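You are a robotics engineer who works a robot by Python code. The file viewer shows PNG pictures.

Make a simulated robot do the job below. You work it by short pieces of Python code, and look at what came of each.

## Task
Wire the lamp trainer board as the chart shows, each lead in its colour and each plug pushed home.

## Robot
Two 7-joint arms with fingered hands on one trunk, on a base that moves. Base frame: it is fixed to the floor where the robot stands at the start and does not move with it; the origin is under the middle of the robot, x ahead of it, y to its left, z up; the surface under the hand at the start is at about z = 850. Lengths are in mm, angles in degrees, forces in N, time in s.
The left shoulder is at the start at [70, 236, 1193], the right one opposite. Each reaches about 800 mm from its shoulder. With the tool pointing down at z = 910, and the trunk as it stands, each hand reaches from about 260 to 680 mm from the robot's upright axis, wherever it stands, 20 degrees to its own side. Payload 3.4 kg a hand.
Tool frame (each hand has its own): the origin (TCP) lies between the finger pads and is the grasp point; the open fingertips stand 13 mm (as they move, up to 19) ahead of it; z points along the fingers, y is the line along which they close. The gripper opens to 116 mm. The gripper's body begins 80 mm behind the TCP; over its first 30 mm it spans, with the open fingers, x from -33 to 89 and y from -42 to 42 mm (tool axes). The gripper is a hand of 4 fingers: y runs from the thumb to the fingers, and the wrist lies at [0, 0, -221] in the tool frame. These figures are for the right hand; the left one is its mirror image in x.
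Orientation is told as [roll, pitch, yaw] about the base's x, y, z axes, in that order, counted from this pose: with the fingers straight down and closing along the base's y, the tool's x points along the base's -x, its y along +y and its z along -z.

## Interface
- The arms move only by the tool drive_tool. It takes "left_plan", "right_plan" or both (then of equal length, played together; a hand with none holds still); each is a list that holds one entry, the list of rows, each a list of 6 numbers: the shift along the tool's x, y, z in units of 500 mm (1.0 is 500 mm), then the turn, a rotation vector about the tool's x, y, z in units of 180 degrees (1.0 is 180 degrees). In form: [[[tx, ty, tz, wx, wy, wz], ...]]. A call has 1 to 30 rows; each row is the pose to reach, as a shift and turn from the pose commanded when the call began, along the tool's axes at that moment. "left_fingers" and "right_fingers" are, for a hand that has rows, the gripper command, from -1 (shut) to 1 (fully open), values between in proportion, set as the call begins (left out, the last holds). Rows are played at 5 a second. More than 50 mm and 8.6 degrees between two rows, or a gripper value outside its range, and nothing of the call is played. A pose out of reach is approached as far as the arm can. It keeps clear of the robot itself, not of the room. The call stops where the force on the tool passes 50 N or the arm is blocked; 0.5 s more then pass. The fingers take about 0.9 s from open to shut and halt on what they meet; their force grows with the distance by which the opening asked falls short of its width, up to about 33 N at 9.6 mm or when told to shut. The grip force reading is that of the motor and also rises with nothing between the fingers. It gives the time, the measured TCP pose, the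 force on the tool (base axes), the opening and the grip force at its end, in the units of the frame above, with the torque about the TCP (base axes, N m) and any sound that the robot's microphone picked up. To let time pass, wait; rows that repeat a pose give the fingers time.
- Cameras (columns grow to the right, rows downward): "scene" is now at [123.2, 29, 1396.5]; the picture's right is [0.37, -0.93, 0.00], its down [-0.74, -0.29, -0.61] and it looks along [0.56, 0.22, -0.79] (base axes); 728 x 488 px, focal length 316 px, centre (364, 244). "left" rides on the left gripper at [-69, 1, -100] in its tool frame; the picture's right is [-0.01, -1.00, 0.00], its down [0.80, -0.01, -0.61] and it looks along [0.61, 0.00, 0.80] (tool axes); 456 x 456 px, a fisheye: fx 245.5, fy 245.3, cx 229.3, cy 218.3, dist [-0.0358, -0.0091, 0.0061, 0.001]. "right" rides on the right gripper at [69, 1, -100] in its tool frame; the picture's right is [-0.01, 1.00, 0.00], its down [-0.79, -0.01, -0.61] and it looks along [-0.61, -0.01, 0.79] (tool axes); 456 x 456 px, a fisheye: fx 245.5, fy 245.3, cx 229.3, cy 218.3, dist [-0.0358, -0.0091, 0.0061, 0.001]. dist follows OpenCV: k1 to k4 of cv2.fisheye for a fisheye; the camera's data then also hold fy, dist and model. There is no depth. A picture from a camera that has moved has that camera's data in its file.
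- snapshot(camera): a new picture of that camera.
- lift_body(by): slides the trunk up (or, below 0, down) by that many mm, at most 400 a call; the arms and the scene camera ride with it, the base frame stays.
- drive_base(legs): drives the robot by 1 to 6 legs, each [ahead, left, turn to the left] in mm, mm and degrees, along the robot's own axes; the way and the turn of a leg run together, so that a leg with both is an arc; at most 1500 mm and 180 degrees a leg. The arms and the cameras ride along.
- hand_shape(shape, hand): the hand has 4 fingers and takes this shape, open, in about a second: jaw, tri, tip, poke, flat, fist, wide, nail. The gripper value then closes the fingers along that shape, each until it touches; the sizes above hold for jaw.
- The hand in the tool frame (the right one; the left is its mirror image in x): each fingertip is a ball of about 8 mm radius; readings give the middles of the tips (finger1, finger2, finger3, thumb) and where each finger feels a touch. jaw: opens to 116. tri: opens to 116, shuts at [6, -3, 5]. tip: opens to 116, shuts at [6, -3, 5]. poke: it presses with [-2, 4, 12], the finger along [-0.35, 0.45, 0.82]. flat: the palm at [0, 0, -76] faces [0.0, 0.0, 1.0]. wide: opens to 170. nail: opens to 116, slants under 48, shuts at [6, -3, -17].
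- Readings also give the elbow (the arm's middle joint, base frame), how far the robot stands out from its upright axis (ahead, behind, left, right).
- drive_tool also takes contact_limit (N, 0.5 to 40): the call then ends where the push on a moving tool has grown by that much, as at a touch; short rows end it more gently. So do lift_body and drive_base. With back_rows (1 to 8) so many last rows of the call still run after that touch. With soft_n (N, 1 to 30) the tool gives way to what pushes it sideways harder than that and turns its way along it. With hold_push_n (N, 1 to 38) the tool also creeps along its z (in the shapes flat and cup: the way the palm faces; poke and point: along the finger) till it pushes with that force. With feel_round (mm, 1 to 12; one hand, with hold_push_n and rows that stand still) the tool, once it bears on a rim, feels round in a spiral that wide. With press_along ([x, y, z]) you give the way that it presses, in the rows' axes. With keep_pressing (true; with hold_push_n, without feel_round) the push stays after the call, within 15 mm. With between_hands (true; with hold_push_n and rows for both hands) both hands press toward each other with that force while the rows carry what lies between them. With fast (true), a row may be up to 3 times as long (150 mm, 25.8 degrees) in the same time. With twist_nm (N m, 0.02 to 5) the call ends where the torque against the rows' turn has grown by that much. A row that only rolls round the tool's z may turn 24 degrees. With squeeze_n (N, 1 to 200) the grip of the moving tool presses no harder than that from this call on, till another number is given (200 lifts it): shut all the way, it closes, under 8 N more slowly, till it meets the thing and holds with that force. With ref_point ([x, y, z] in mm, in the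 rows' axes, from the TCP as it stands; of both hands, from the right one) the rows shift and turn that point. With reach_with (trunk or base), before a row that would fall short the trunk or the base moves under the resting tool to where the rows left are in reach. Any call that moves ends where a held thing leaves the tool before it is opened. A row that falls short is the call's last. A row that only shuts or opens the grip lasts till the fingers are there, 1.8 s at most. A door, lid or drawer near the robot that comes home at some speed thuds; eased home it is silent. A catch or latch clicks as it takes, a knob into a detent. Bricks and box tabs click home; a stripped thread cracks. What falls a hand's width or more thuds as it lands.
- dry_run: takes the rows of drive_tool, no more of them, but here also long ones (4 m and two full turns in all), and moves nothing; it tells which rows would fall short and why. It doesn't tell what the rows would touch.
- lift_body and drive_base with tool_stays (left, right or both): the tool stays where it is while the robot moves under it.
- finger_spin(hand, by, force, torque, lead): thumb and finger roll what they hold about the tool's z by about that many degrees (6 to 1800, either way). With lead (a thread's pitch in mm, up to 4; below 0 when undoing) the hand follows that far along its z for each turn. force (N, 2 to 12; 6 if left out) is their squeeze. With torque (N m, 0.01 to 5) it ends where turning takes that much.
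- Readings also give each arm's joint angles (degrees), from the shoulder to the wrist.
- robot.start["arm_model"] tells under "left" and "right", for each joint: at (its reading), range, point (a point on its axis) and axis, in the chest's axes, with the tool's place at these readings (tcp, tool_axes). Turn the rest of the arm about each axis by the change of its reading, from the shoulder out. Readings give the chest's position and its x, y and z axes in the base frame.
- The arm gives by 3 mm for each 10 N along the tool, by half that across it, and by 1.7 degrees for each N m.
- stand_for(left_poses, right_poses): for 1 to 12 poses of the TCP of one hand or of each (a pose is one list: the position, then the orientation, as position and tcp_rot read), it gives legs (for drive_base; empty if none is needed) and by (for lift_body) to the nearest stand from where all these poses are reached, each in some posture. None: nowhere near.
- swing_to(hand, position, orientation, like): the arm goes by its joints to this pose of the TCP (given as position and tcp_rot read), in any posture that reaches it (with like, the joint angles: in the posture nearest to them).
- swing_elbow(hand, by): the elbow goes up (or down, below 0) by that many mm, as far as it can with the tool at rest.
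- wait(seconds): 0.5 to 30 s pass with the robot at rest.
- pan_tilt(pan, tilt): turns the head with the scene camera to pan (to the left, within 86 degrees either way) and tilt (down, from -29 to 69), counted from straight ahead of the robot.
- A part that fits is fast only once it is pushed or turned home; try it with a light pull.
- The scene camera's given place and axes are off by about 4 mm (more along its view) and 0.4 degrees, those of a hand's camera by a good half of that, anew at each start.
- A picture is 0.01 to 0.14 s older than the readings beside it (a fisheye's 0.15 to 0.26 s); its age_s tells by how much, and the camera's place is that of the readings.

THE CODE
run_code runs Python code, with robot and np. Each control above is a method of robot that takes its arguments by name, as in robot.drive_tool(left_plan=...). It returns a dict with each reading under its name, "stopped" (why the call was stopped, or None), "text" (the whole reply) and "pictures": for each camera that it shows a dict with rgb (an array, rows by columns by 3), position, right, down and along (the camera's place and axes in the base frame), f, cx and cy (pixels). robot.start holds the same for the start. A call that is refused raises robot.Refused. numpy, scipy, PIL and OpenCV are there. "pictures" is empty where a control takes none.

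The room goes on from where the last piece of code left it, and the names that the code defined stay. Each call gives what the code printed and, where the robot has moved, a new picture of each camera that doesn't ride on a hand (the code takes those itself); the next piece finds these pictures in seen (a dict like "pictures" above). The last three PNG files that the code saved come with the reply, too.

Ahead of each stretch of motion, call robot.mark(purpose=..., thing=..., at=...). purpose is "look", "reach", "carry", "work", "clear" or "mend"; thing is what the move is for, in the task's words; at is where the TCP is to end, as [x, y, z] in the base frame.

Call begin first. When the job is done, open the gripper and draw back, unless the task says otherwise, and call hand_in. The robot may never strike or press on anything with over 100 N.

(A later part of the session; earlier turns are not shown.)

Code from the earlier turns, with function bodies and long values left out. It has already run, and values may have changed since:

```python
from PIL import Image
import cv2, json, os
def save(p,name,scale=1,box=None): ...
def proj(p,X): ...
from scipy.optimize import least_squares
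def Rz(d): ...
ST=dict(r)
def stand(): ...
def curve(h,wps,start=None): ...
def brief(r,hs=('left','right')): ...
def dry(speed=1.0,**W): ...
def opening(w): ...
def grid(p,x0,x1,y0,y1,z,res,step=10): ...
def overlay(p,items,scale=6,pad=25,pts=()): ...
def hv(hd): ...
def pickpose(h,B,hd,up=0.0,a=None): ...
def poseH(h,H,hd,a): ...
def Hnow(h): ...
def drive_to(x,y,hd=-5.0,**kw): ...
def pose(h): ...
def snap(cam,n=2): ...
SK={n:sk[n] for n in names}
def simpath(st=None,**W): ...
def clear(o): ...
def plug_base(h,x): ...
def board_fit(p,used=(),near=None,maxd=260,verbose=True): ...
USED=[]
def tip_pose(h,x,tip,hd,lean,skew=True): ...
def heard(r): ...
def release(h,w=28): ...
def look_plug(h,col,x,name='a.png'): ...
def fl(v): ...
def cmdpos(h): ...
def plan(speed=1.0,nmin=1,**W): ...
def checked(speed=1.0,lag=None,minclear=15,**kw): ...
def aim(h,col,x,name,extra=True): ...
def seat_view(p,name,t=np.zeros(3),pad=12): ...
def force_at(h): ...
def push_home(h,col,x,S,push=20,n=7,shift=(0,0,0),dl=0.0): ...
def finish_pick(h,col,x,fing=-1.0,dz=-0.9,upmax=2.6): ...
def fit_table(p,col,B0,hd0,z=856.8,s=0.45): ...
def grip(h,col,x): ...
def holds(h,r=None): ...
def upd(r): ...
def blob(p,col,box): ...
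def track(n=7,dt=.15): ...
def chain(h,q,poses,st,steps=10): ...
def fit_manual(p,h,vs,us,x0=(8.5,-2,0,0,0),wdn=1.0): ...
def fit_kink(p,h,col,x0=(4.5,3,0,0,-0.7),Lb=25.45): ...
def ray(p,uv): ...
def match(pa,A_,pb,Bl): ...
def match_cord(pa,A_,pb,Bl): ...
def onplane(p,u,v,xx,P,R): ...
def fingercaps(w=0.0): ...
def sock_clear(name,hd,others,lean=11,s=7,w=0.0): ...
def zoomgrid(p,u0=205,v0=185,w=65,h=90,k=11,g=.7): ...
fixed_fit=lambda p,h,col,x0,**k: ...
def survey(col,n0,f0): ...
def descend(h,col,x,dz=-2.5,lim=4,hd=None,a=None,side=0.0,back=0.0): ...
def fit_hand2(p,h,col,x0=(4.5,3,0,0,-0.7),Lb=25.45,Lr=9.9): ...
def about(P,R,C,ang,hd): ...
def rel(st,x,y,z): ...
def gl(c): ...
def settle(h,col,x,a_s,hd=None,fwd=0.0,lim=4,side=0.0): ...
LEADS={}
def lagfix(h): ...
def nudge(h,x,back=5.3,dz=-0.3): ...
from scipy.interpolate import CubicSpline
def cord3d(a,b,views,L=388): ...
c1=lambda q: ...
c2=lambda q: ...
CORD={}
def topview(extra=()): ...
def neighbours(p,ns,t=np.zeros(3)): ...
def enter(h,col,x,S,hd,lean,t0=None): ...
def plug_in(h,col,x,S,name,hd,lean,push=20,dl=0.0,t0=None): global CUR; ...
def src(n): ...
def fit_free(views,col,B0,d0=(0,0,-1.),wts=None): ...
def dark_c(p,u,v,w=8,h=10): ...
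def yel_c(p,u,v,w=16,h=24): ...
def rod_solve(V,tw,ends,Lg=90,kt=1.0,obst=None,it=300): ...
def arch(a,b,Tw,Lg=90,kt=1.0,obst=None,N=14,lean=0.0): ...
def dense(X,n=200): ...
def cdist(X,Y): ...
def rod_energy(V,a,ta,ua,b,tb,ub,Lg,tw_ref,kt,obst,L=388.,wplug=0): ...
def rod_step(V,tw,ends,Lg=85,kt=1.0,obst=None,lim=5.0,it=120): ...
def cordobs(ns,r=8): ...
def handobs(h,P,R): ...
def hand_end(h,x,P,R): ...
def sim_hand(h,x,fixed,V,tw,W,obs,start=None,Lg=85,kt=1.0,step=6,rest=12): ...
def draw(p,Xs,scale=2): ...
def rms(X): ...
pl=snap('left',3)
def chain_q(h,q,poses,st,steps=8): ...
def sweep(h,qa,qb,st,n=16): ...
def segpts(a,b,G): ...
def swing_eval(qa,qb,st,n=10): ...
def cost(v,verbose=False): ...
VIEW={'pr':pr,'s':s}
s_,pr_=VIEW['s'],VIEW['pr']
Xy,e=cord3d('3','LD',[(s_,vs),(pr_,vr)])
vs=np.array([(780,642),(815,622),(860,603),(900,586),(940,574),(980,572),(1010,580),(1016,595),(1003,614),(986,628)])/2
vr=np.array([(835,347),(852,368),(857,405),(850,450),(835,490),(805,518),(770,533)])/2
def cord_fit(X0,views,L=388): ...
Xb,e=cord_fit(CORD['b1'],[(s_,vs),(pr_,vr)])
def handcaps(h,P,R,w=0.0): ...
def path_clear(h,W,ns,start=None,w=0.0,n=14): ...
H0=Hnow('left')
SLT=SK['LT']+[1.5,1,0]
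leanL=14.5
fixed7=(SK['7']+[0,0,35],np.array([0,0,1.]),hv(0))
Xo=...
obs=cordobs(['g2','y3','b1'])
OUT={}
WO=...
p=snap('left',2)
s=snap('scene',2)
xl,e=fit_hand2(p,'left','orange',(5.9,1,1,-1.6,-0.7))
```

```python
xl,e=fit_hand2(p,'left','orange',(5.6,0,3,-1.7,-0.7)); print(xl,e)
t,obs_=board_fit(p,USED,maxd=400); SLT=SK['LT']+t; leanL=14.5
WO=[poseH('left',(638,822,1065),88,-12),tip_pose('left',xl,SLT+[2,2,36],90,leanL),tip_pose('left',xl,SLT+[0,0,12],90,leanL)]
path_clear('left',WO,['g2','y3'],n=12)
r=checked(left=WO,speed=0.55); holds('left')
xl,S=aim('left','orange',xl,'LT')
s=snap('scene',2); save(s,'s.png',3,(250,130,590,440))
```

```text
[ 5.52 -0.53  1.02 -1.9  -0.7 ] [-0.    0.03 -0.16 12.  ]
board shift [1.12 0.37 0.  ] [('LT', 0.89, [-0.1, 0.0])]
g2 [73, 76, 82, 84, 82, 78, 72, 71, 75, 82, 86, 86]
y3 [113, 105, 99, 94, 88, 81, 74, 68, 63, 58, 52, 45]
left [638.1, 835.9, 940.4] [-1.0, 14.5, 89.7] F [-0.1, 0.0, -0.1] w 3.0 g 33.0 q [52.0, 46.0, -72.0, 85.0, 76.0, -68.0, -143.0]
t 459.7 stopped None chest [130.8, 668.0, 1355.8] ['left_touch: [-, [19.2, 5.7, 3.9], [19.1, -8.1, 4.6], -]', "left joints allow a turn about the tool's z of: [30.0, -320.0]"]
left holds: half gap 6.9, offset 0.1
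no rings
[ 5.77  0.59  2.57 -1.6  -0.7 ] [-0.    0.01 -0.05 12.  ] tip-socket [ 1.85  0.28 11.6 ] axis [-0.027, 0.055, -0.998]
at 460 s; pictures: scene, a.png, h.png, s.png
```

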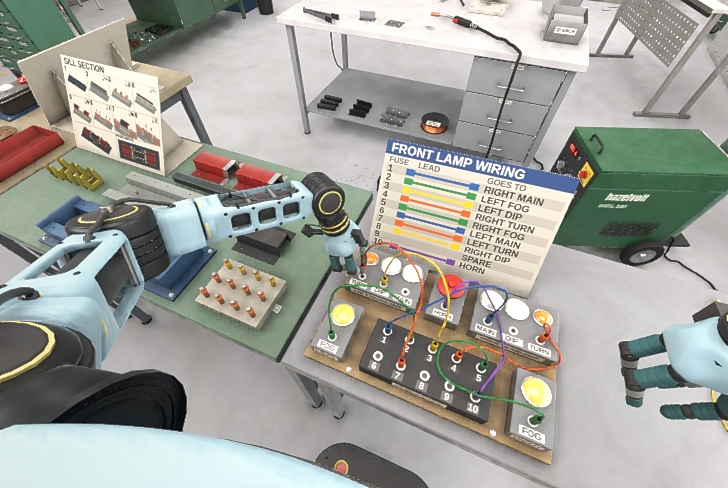

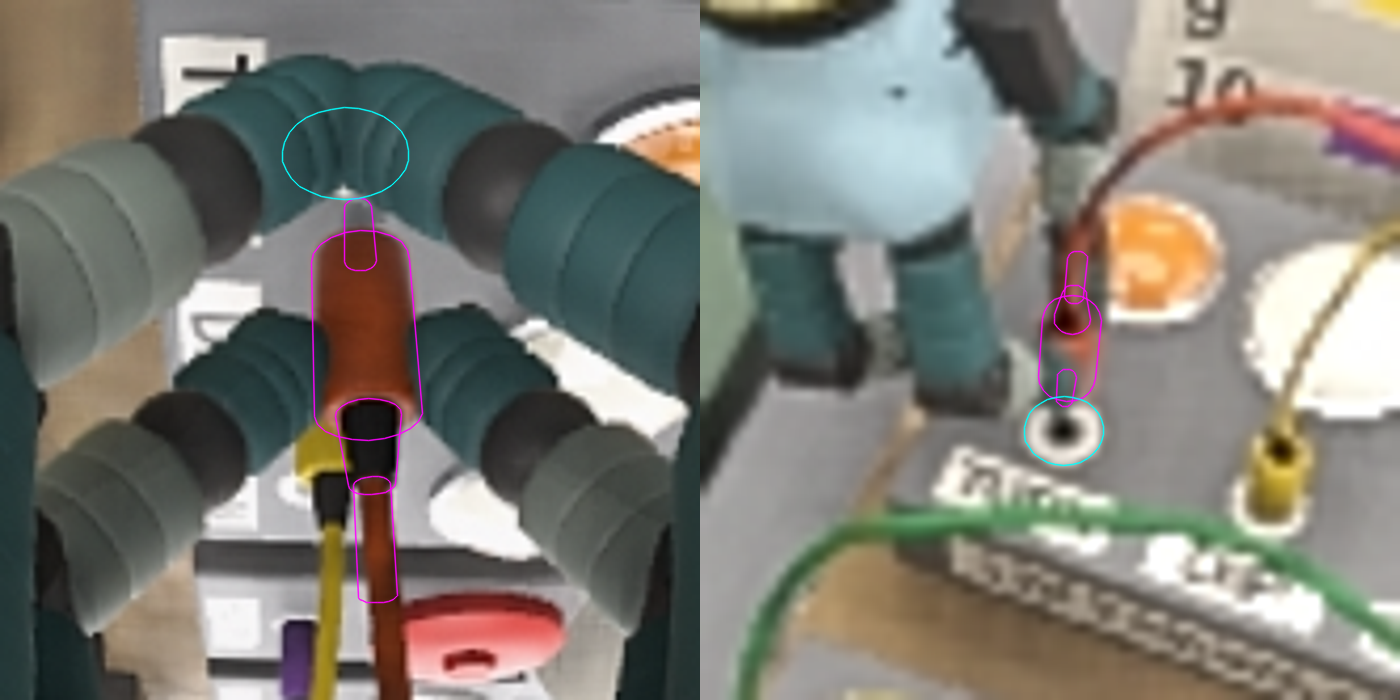

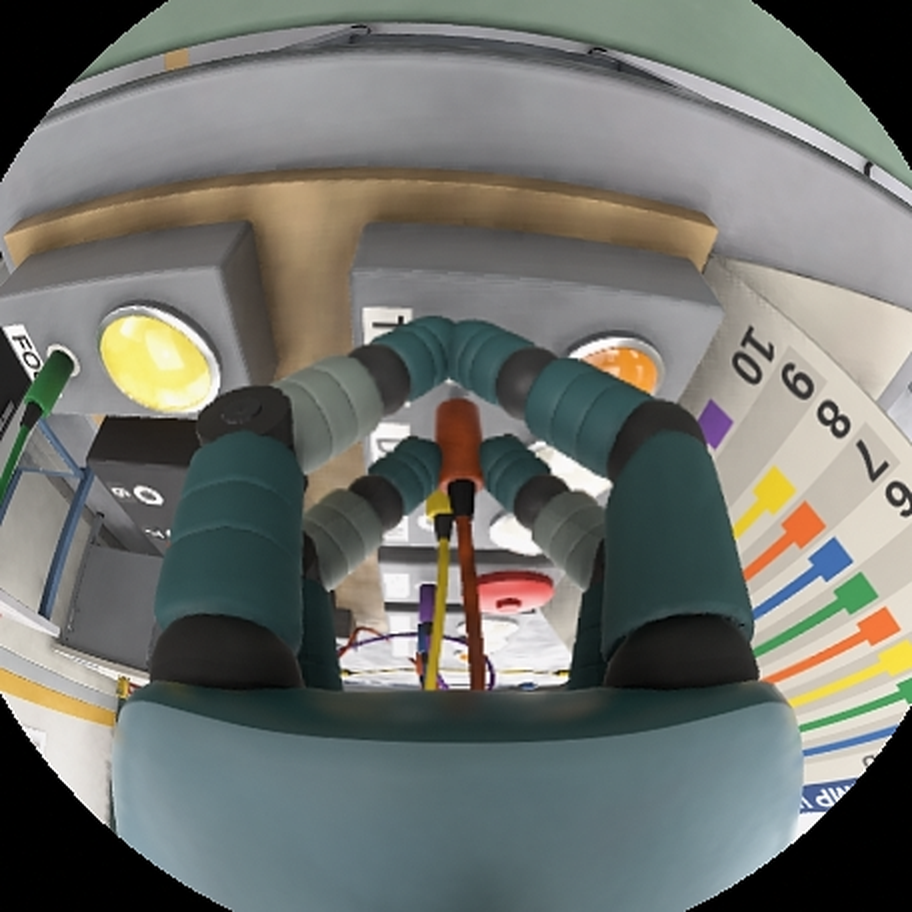

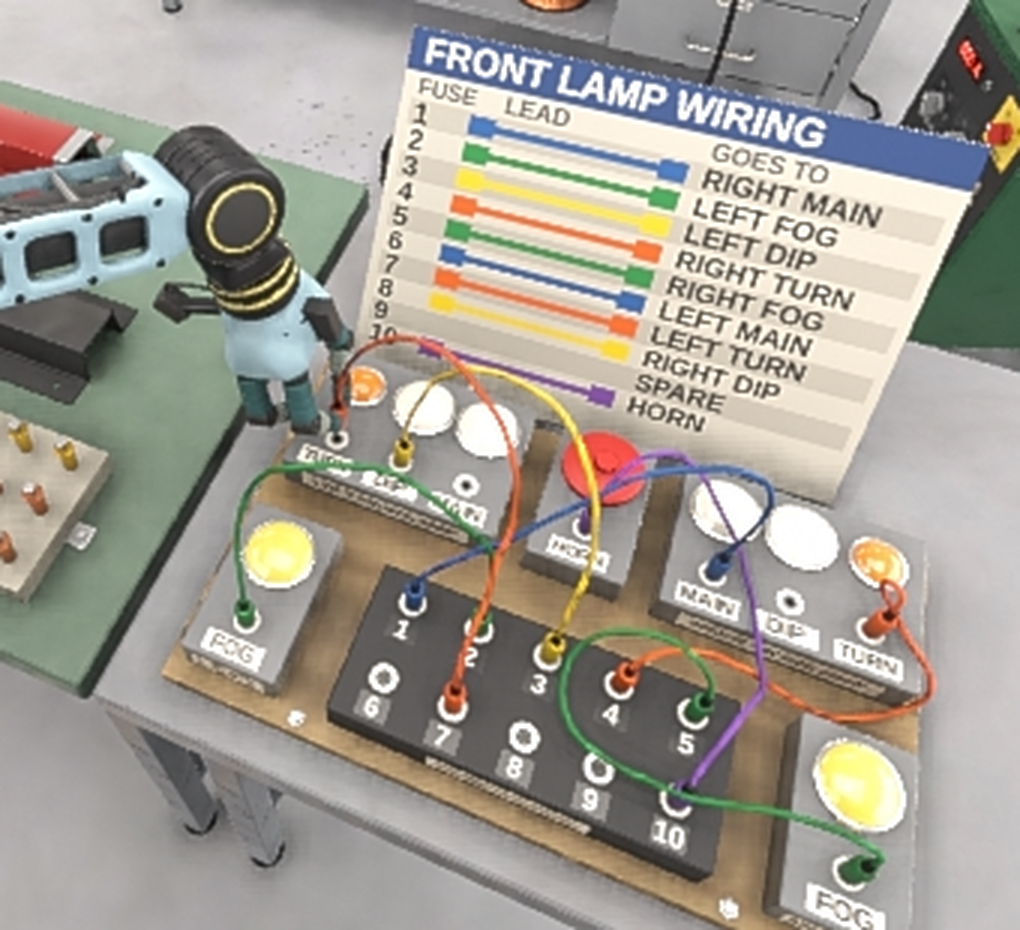

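```python
p=snap('left',3); t=np.array([1.2,0.4,0])
Image.fromarray(neighbours(p,['LF','6','LM','LT'],t)).save('a.png'); print(lagfix('left'))
Image.fromarray(overlay(p,[plug_base('left',xl)],pad=6)).save('b.png')
```

```text
[ 1.33 -0.15 -0.  ]
at 460 s; pictures: scene, a.png, b.png
```

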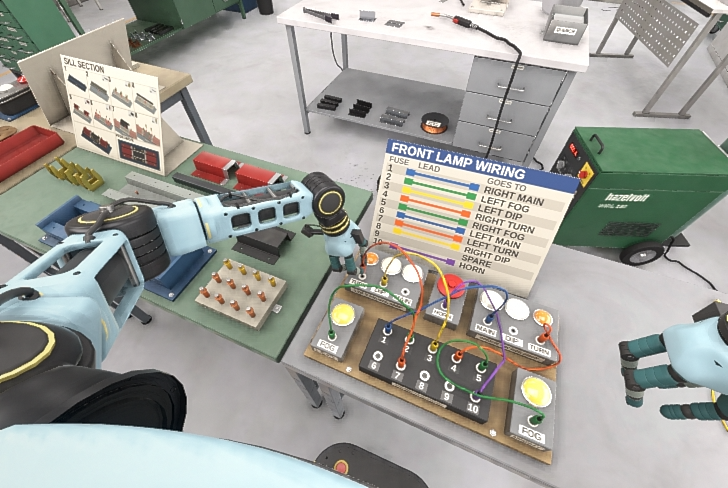

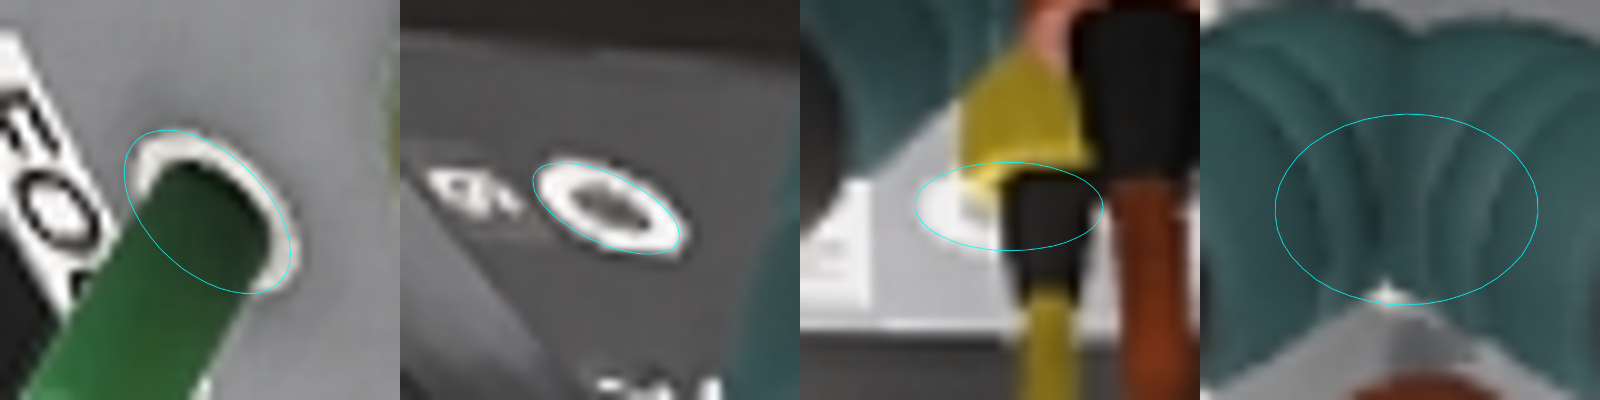

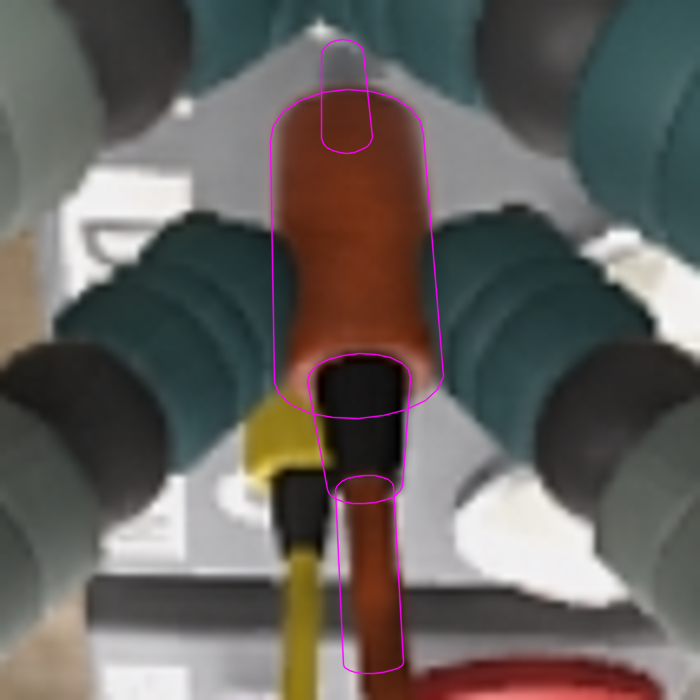

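```python
t=np.array([1.4,0.3,0]); S=SK['LT']+t
ok=plug_in('left','orange',xl,S+lagfix('left')*0.7,'LT',90,15.5,dl=-2,t0=t); print(ok,USED)
```

```text
no rings
enter [ 0.3  1.4 -2.3] [ 6.16  1.73  1.6  -1.72 -0.7 ] F [0.9, -0.1, 4.9] False [] [None, [19.1, 4.3, 4.3], [19.0, -8.4, 4.4], None]
push [ 0.2  0.3 -9.6] [ 6.81 -0.89  2.94 -1.77 -0.7 ] [-0.9, 1.5, 17.4] None ['heard: snap'] push acts -5 mm from the pinch toward the free pair (Fz 17.4) lean 14.4
True ['4', 'RT', '2', 'LF', '10', 'H', 'RF', '5', 'RM', '1', '7', 'LD', '3', 'LT']
at 463 s; pictures: scene, b.png, a.png
```

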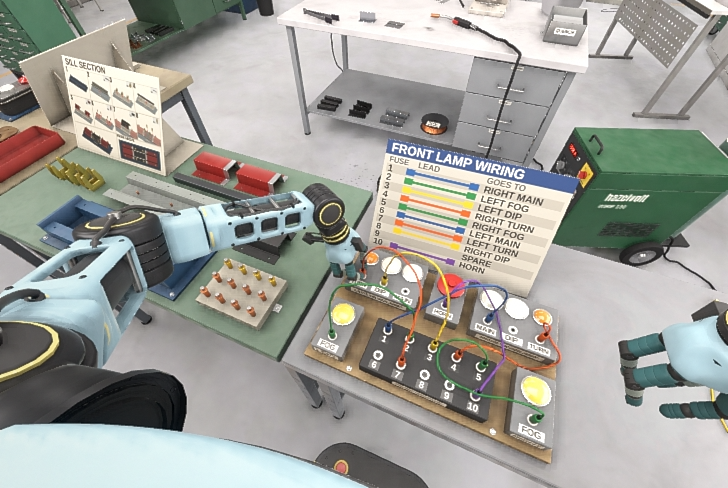

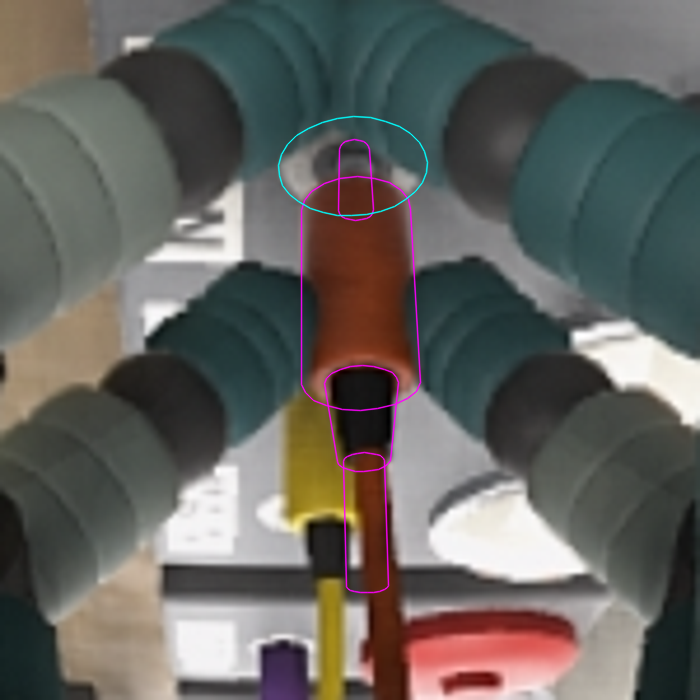

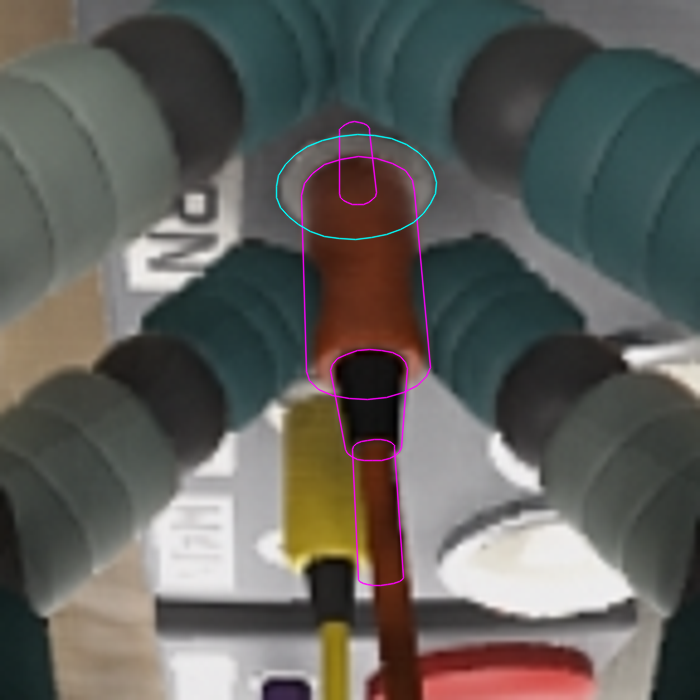

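```python
H=Hnow('left')
robot.mark(purpose="clear",thing="orange plug in LEFT TURN",at=fl(poseH('left',(640,900,1040),85,-5)[0]))
r=release('left',26); print(heard(r),ST['left_wrist_force'])
p=snap('left'); a1=seat_view(p,'LT',t)
if not heard(r):
    r=checked(left=[poseH('left',H+[2,25,50],90,-14),poseH('left',(645,900,1050),88,-6)],speed=0.6)
pl=snap('left',3); s=snap('scene',3); save(pl,'l.png',2); save(s,'s.png',3,(250,130,590,440))
Image.fromarray(np.hstack([a1,seat_view(pl,'LT',t)])).save('a.png')
```

```text
[] [-0.8, -0.3, 0.4]
left [645.0, 919.5, 1051.7] [-0.2, 6.2, 88.0] F [0.4, 0.1, -0.4] w 27.1 g 0.0 q [61.0, 56.0, -66.0, 93.0, 79.0, -86.0, -146.0]
t 466.3 stopped None chest [130.2, 668.1, 1357.6] ["left joints allow a turn about the tool's z of: [20.0, -320.0]"]
at 466 s; pictures: scene, l.png, s.png, a.png
```

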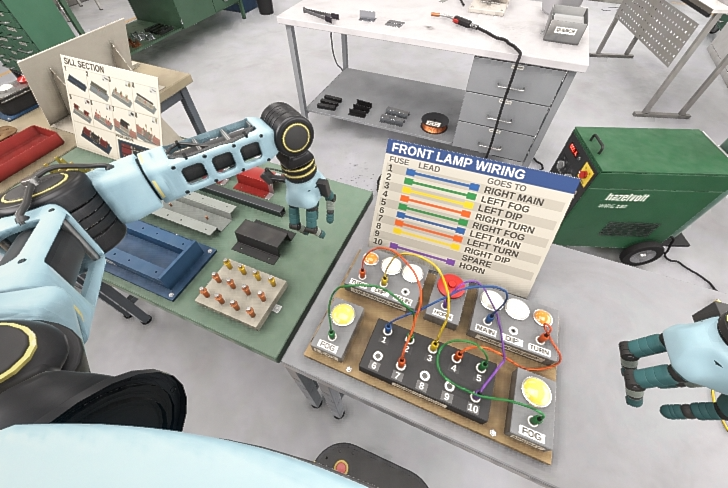

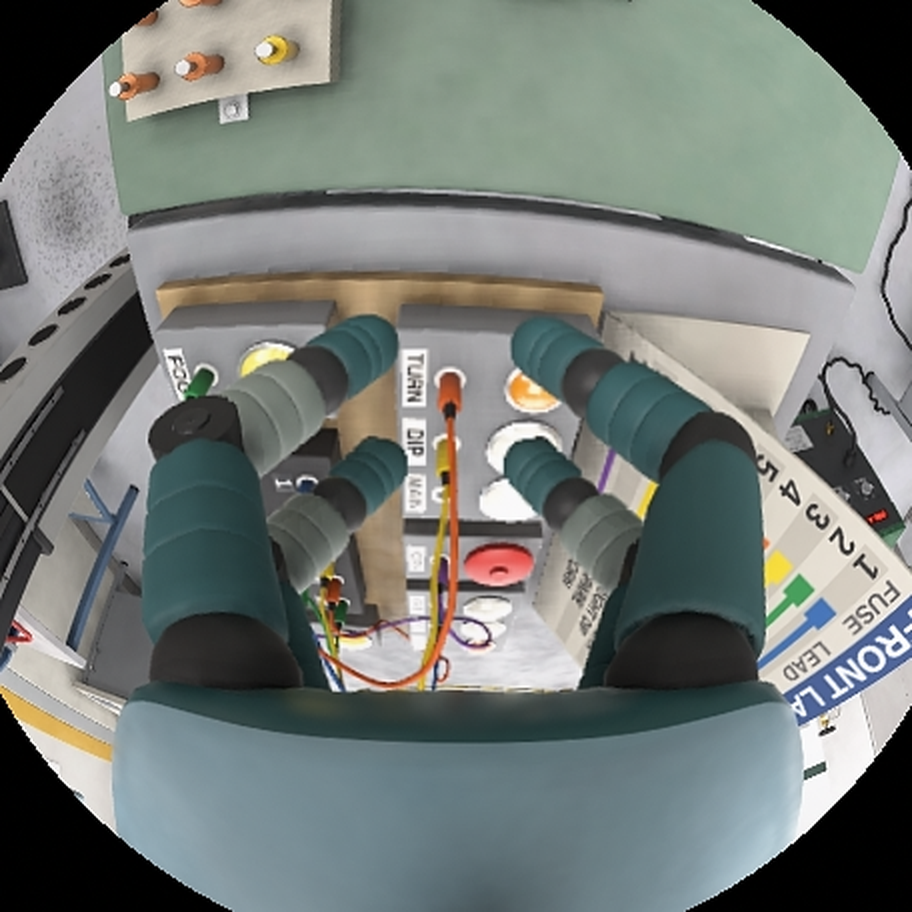

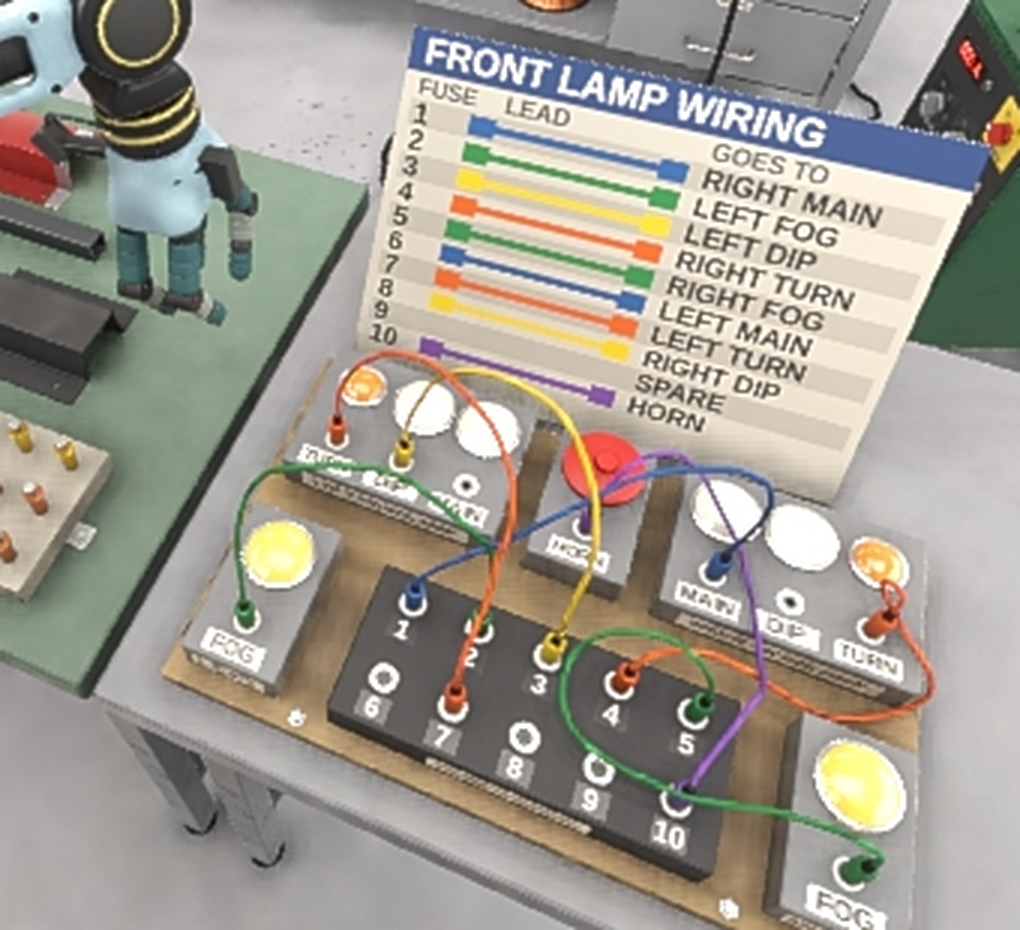

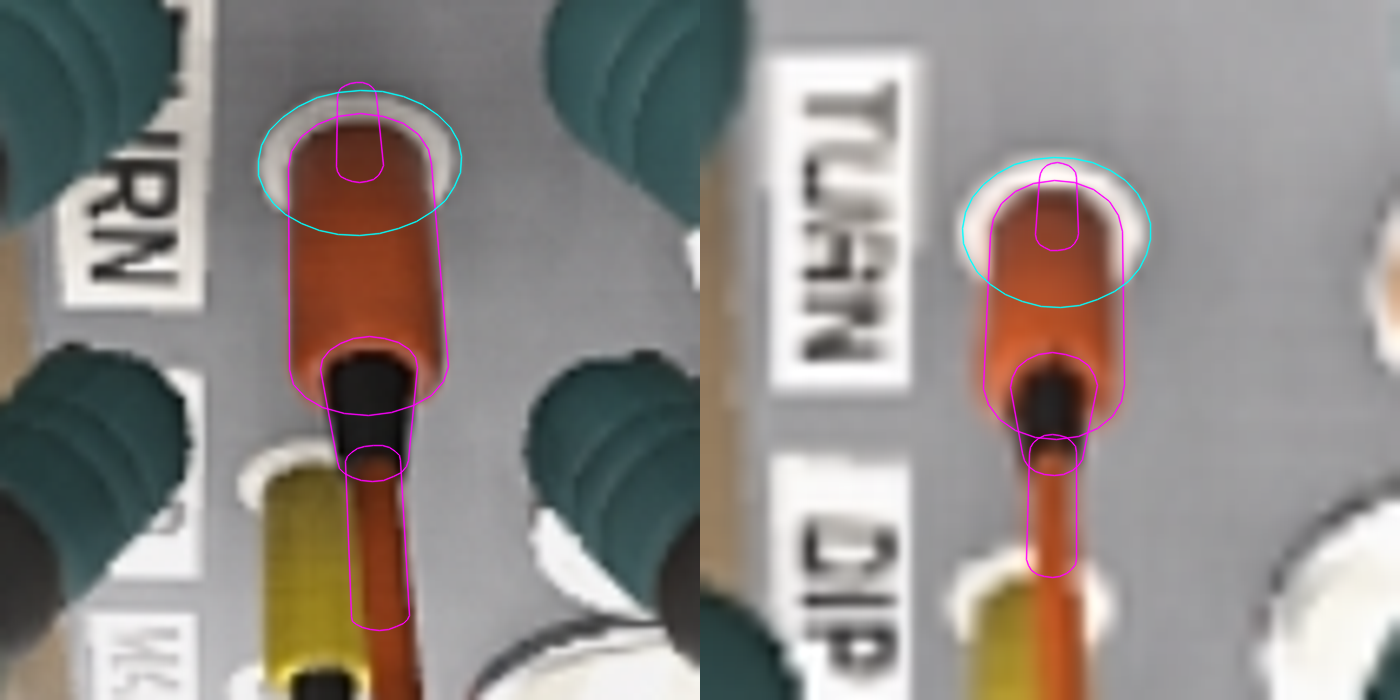

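```python
VIEW['p_lt']=p; VIEW['pl_lt']=pl; VIEW['s_lt']=s
tt_=t+[0,0.0,0]
Image.fromarray(np.vstack([np.hstack([cv2.resize(seat_view(q,n,tt_,pad=5),(500,500)) for n in ('LT','LD','H')]) for q in (p,pl)])).save('a.png')
```

```text
at 466 s; pictures: a.png
```

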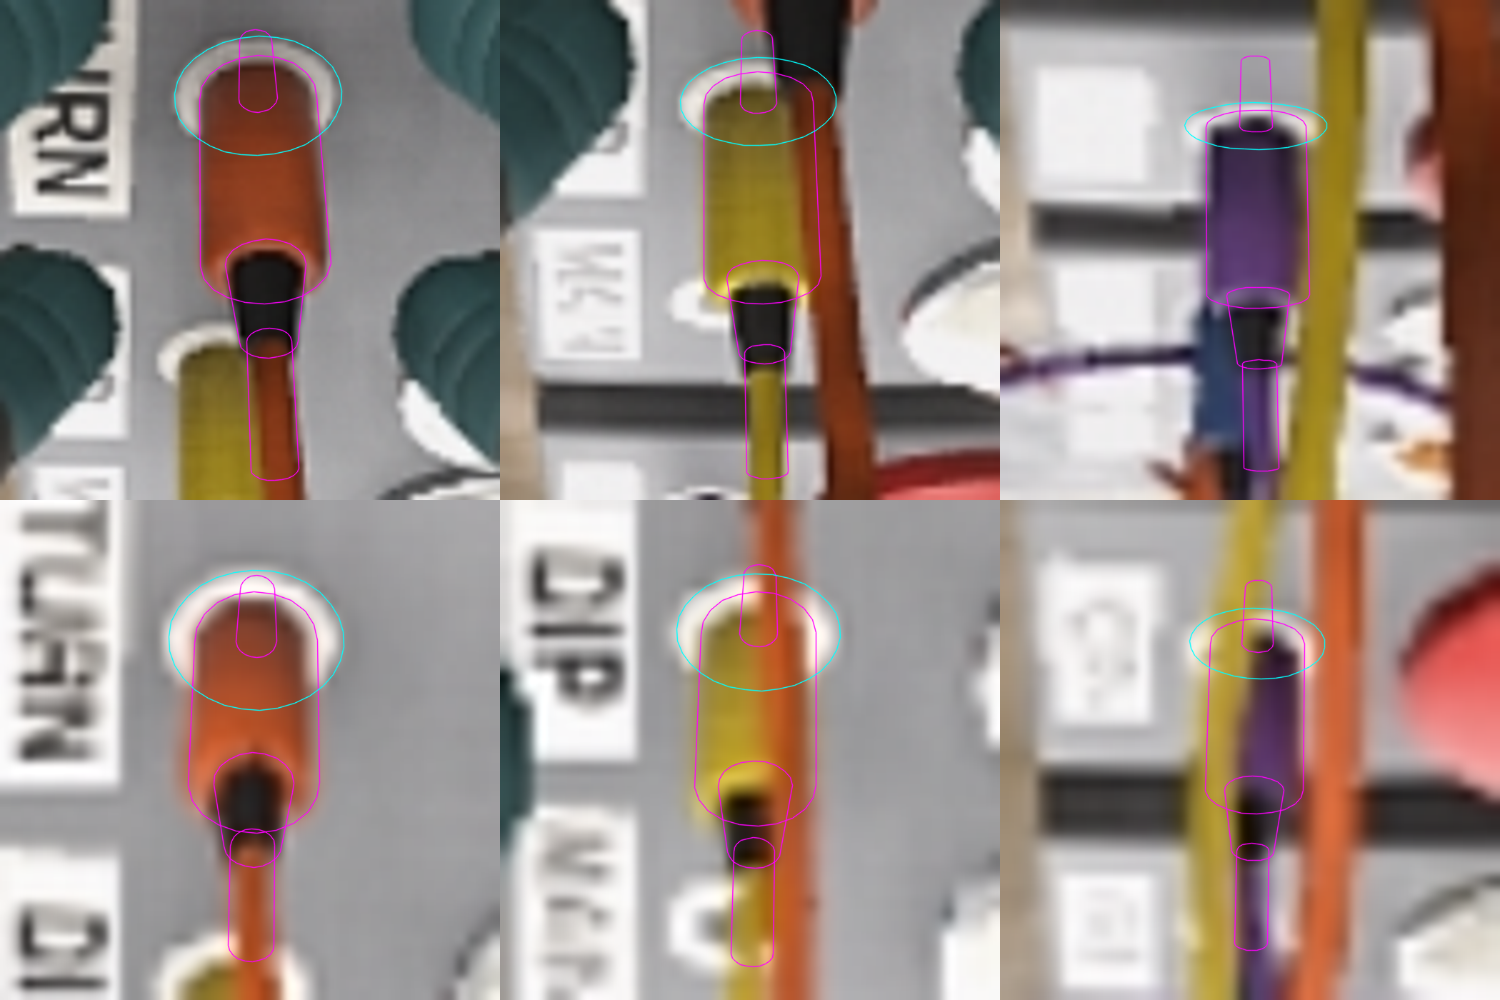

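```python
N_,F_=LEADS['Y2']
qr0=np.array(ST['right_joint angles'],float); ql0=np.array(ST['left_joint angles'],float); st=stand()
def seqs(s2,N_,F_,hn=None,hf=None):
    hn=hn or N_[2]; hf=F_[2] if hf is None else hf
    T=lambda P_:(rel(s2,*(Rz(-st[2])@(P_[0]-[st[0],st[1],0]))[:2],P_[0][2]+s2[3]-st[3]),Rz(s2[2]-st[2])@P_[1])
    r1=chain_q('right',qr0,[poseH('right',(N_[0]+20,N_[1]-20,1000),hn-5,30),pickpose('right',N_,hn,24),pickpose('right',N_,hn,0)],s2)
    r2=chain_q('right',r1[0],[poseH('right',(N_[0]+60,N_[1]-75,928),185,-5)],s2)
    l1=chain_q('left',ql0,[poseH('left',rel(s2,520,150,1100),45,30),poseH('left',(F_[0]-40,F_[1]+60,1010),2,62),pickpose('left',F_,hf,24),pickpose('left',F_,hf,0)],s2)
    return r1,r2,l1
for s2 in ((105,60,-4,1180),(105,60,-4,1100),(105,60,-4,1030),(150,140,-4,1100),(150,150,-15,1100),(140,150,-25,1100),(130,100,-15,1100)):
    print(s2)
    for a in seqs(s2,N_,F_): print('   ',np.round(a[0]),'max err %.1f min margin %.0f end err %.1f'%a[1:])
```

```text
(105, 60, -4, 1180)
    [  83.  -23. -147.   38.  161. -115.  -65.] max err 36.6 min margin 0 end err 36.4
    [  99.   40. -104.  124.   86.  -78.  -15.] max err 0.0 min margin 8 end err 0.0
    [  75.    1. -118.   46.  -10.  -32. -148.] max err 0.0 min margin 6 end err 0.0
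(105, 60, -4, 1100)
    [ 115.  -23. -147.   46.  164. -115.  -91.] max err 24.9 min margin 0 end err 22.2
    [ 113.   40. -103.  124.  101.  -81.  -18.] max err 0.0 min margin 6 end err 0.0
    [  91.    4. -126.   62.    6.  -36. -151.] max err 0.5 min margin 0 end err 0.0
(105, 60, -4, 1030)
    [ 105.   -3. -127.   68.  164. -115.  -49.] max err 38.3 min margin 0 end err 32.8
    [117.  40. -95. 119. 110. -89. -21.] max err 0.0 min margin 3 end err 0.0
    [ 104.    5. -130.   70.   17.  -35. -153.] max err 183.3 min margin 0 end err 0.0
(150, 140, -4, 1100)
    [  94.    9. -126.   77.  150. -115.  -50.] max err 0.0 min margin 0 end err 0.0
    [111.  63. -99. 138.  99. -87. -24.] max err 0.0 min margin 4 end err 0.0
    [  89.   -6. -123.   60.   12.  -44. -156.] max err 0.0 min margin 1 end err 0.0
(150, 150, -15, 1100)
    [ 103.  -17. -147.   64.  164. -115.  -71.] max err 18.5 min margin 0 end err 10.9
    [ 111.   47. -101.  128.  100.  -83.  -31.] max err 0.0 min margin 4 end err 0.0
    [  93.   10. -124.   76.   11.  -53. -152.] max err 0.0 min margin 5 end err 0.0
(140, 150, -25, 1100)
    [ 102.  -23. -141.   58.  159. -115.  -71.] max err 42.4 min margin 0 end err 40.7
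    [109.  32. -99. 115. 101. -81. -38.] max err 0.0 min margin 3 end err 0.0
    [  94.   26. -124.   87.    7.  -59. -152.] max err 0.0 min margin 4 end err 0.0
(130, 100, -15, 1100)
    [ 100.  -23. -143.   56.  164. -115.  -67.] max err 37.6 min margin 0 end err 30.5
    [ 110.   35. -100.  121.  101.  -81.  -26.] max err 0.0 min margin 4 end err 0.0
    [  94.   18. -125.   80.    6.  -50. -151.] max err 0.0 min margin 4 end err 0.0
at 466 s; pictures: none, as the robot has not moved
```

```python
for s2 in ((150,165,-4,1140),(150,165,-4,1100),(150,165,-4,1060),(150,165,0,1100),(150,165,4,1100),(150,200,-4,1100),(150,200,-8,1100)):
    print(s2)
    for a in seqs(s2,N_,F_,191,-16): print('   ',np.round(a[0]),'max err %.1f min margin %.0f end err %.1f'%a[1:])
Image.fromarray(grid(VIEW['pr'],250,950,-250,450,853,.7,50)).save('a.png')
```

```text
(150, 165, -4, 1140)
    [  85.   15. -121.   75.  142. -115.  -49.] max err 0.0 min margin 0 end err 0.0
    [ 102.   69. -100.  140.   90.  -85.  -29.] max err 0.0 min margin 4 end err 0.0
    [  76.  -16. -117.   41.    7.  -43. -162.] max err 0.0 min margin 3 end err 0.0
(150, 165, -4, 1100)
    [  92.   17. -123.   80.  148. -115.  -48.] max err 0.0 min margin 0 end err 0.0
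    [110.  69. -98. 139.  98. -89. -29.] max err 0.0 min margin 4 end err 0.0
    [  85.  -13. -119.   49.   15.  -46. -162.] max err 0.0 min margin 0 end err 0.0
(150, 165, -4, 1060)
    [ 101.   16. -127.   84.  155. -115.  -49.] max err 0.0 min margin 0 end err 0.0
    [117.  68. -97. 136. 106. -93. -30.] max err 0.0 min margin 3 end err 0.0
    [  92.  -12. -121.   55.   23.  -47. -163.] max err 25.7 min margin 0 end err 0.0
(150, 165, 0, 1100)
    [  88.   26. -117.   86.  144. -115.  -42.] max err 0.0 min margin 0 end err 0.0
    [108.  76. -96. 142.  98. -91. -29.] max err 0.0 min margin 2 end err 0.0
    [  81.  -21. -117.   39.   15.  -41. -166.] max err 0.0 min margin 0 end err 0.0
(150, 165, 4, 1100)
    [  85.   34. -111.   91.  141. -115.  -37.] max err 0.0 min margin 0 end err 0.0
    [ 118.   79. -106.  139.  102.  -93.  -31.] max err 20.3 min margin 4 end err 20.3
    [  75.  -23. -107.   36.    6.  -37. -172.] max err 38.7 min margin 0 end err 11.4
(150, 200, -4, 1100)
    [  95.   21. -127.   83.  146. -115.  -52.] max err 0.0 min margin 0 end err 0.0
    [110.  77. -98. 139.  97. -91. -37.] max err 0.0 min margin 3 end err 0.0
    [  77.  -23. -112.   31.   13.  -41. -171.] max err 0.0 min margin 0 end err 0.0
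(150, 200, -8, 1100)
    [  99.   10. -134.   77.  151. -115.  -59.] max err 0.0 min margin 0 end err 0.0
    [ 111.   69. -100.  135.   98.  -88.  -38.] max err 0.0 min margin 3 end err 0.0
    [  83.  -15. -118.   44.   17.  -47. -164.] max err 0.0 min margin 0 end err 0.0
at 466 s; pictures: a.png
```

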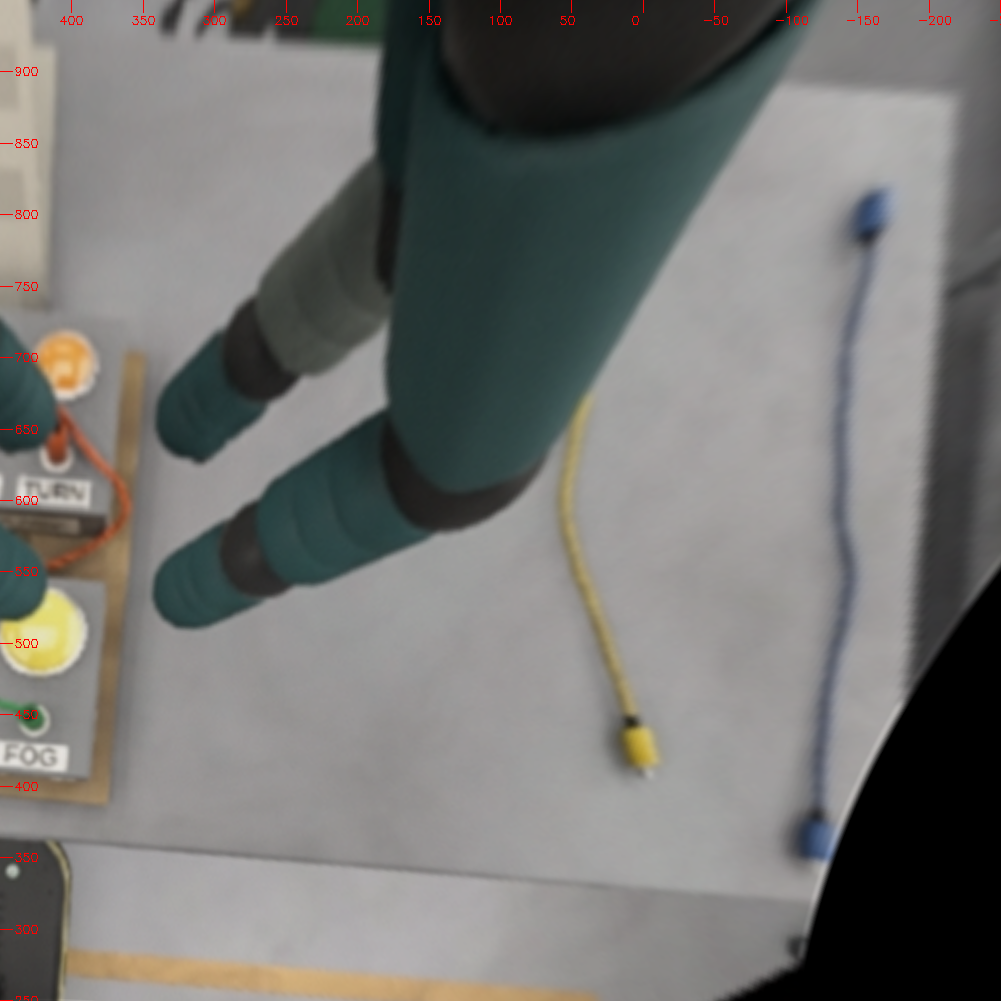

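```python
st=stand(); tgt=(150,170,-5.0,1135); dz=st[3]-tgt[3]
def before(H,hd,a,h):
    v=Rz(-tgt[2])@np.array([H[0]-tgt[0],H[1]-tgt[1],0]); return poseH(h,rel(st,v[0],v[1],H[2]+dz),hd+st[2]-tgt[2],a)
WL=[poseH('left',(645,890,1160),75,5),before((660,290,1040),40,35,'left')]
WR=[before((455,-25,975),186,38,'right')]
clear(simpath(left=WL,right=WR)); dry(left=WL,right=WR)
Xo=OUT[100][-1]; CORD['o7']=dense(Xo,70)
path_clear('left',WL,['o7','g2','y3'])
```

```text
left max err 0.0 min margin 8 end q [ 115.   34. -100.  107.   79. -103. -157.] elbow [ 442. 1012. 1457.]
right max err 0.0 min margin 7 end q [ 104.   43. -101.  109.  130. -108.  -33.] elbow [ 385.  247. 1405.]
clearance [461. 439. 412. 374. 332. 290. 247. 203. 169. 150.]
10 every row is in reach
left fingertips at the last pose, as now bent (base frame): [[639.0, 836.0, 1283.0], [615.0, 815.0, 1262.0], [643.0, 784.0, 1261.0], [666.0, 803.0, 1283.0]]
right fingertips at the last pose, as now bent (base frame): [[402.0, 495.0, 1220.0], [432.0, 498.0, 1197.0], [436.0, 463.0, 1197.0], [408.0, 458.0, 1220.0]]
o7 [92, 103, 117, 132, 146, 156, 164, 173, 180, 186, 191, 194, 194, 192]
g2 [116, 125, 138, 151, 162, 170, 178, 186, 193, 200, 205, 209, 211, 210]
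y3 [151, 159, 168, 179, 188, 194, 200, 205, 210, 213, 214, 214, 211, 205]
at 466 s; pictures: scene
```

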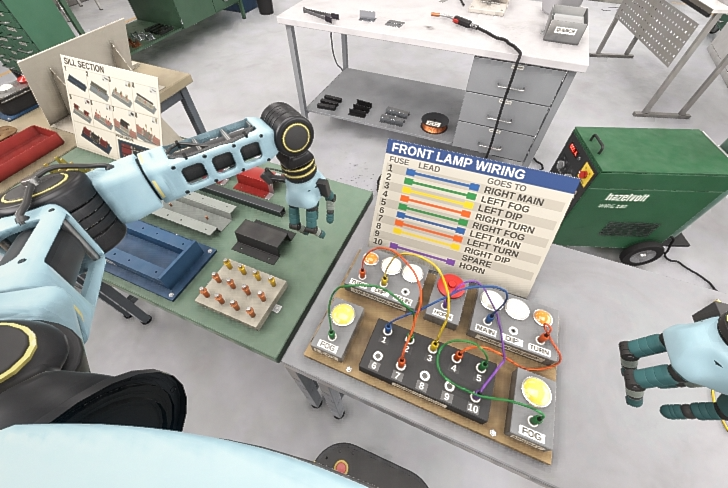

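```python
robot.mark(purpose="reach",thing="yellow lead on the table (for fuse 8 to RIGHT DIP)",at=fl(pickpose('right',N_,191,0)[0]))
r=checked(left=WL,right=WR,rf=opening(28),speed=0.9)
if r and not r['stopped']:
    r=drive_to(*tgt[:3]); print(heard(r))
    if not r['stopped']:
        r=upd(robot.lift_body(by=float(tgt[3]-stand()[3]))); brief(r)
xn,xf=survey('yellow',N_,F_)
s=snap('scene',2); save(s,'s.png',2)
```

```text
left [637.5, 808.8, 1273.7] [0.1, -35.2, 41.4] F [-0.3, 0.9, -0.1] w 27.1 g 0.0 q [116.0, 34.0, -100.0, 109.0, 80.0, -104.0, -155.0]
right [423.1, 479.1, 1212.4] [-0.4, 38.0, 7.1] F [0.8, -0.3, 0.9] w 27.9 g 0.0 q [104.0, 44.0, -101.0, 110.0, 131.0, -108.0, -32.0]
t 468.8 stopped None chest [131.4, 668.1, 1355.6] ["left joints allow a turn about the tool's z of: [10.0, -330.0]", "right joints allow a turn about the tool's z of: [230.0, -140.0]"]
stand [ 156.   181.2   -4.3 1355.3] None
[]
left [668.7, 316.2, 1054.0] [0.0, -35.0, 40.7] F [0.2, -0.5, -0.7] w 27.1 g 0.0 q [116.0, 34.0, -100.0, 108.0, 80.0, -104.0, -156.0]
right [448.6, -11.7, 993.4] [-0.3, 38.0, 6.4] F [-0.6, -0.3, 0.4] w 27.9 g 0.1 q [105.0, 44.0, -101.0, 110.0, 131.0, -108.0, -32.0]
t 475.6 stopped None chest [159.8, 181.9, 1135.1] []
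[437.81  12.65 194.74] 0.08 [832.57  -9.06 -19.14] 0.16
at 476 s; pictures: scene, a.png, b.png, s.png
```

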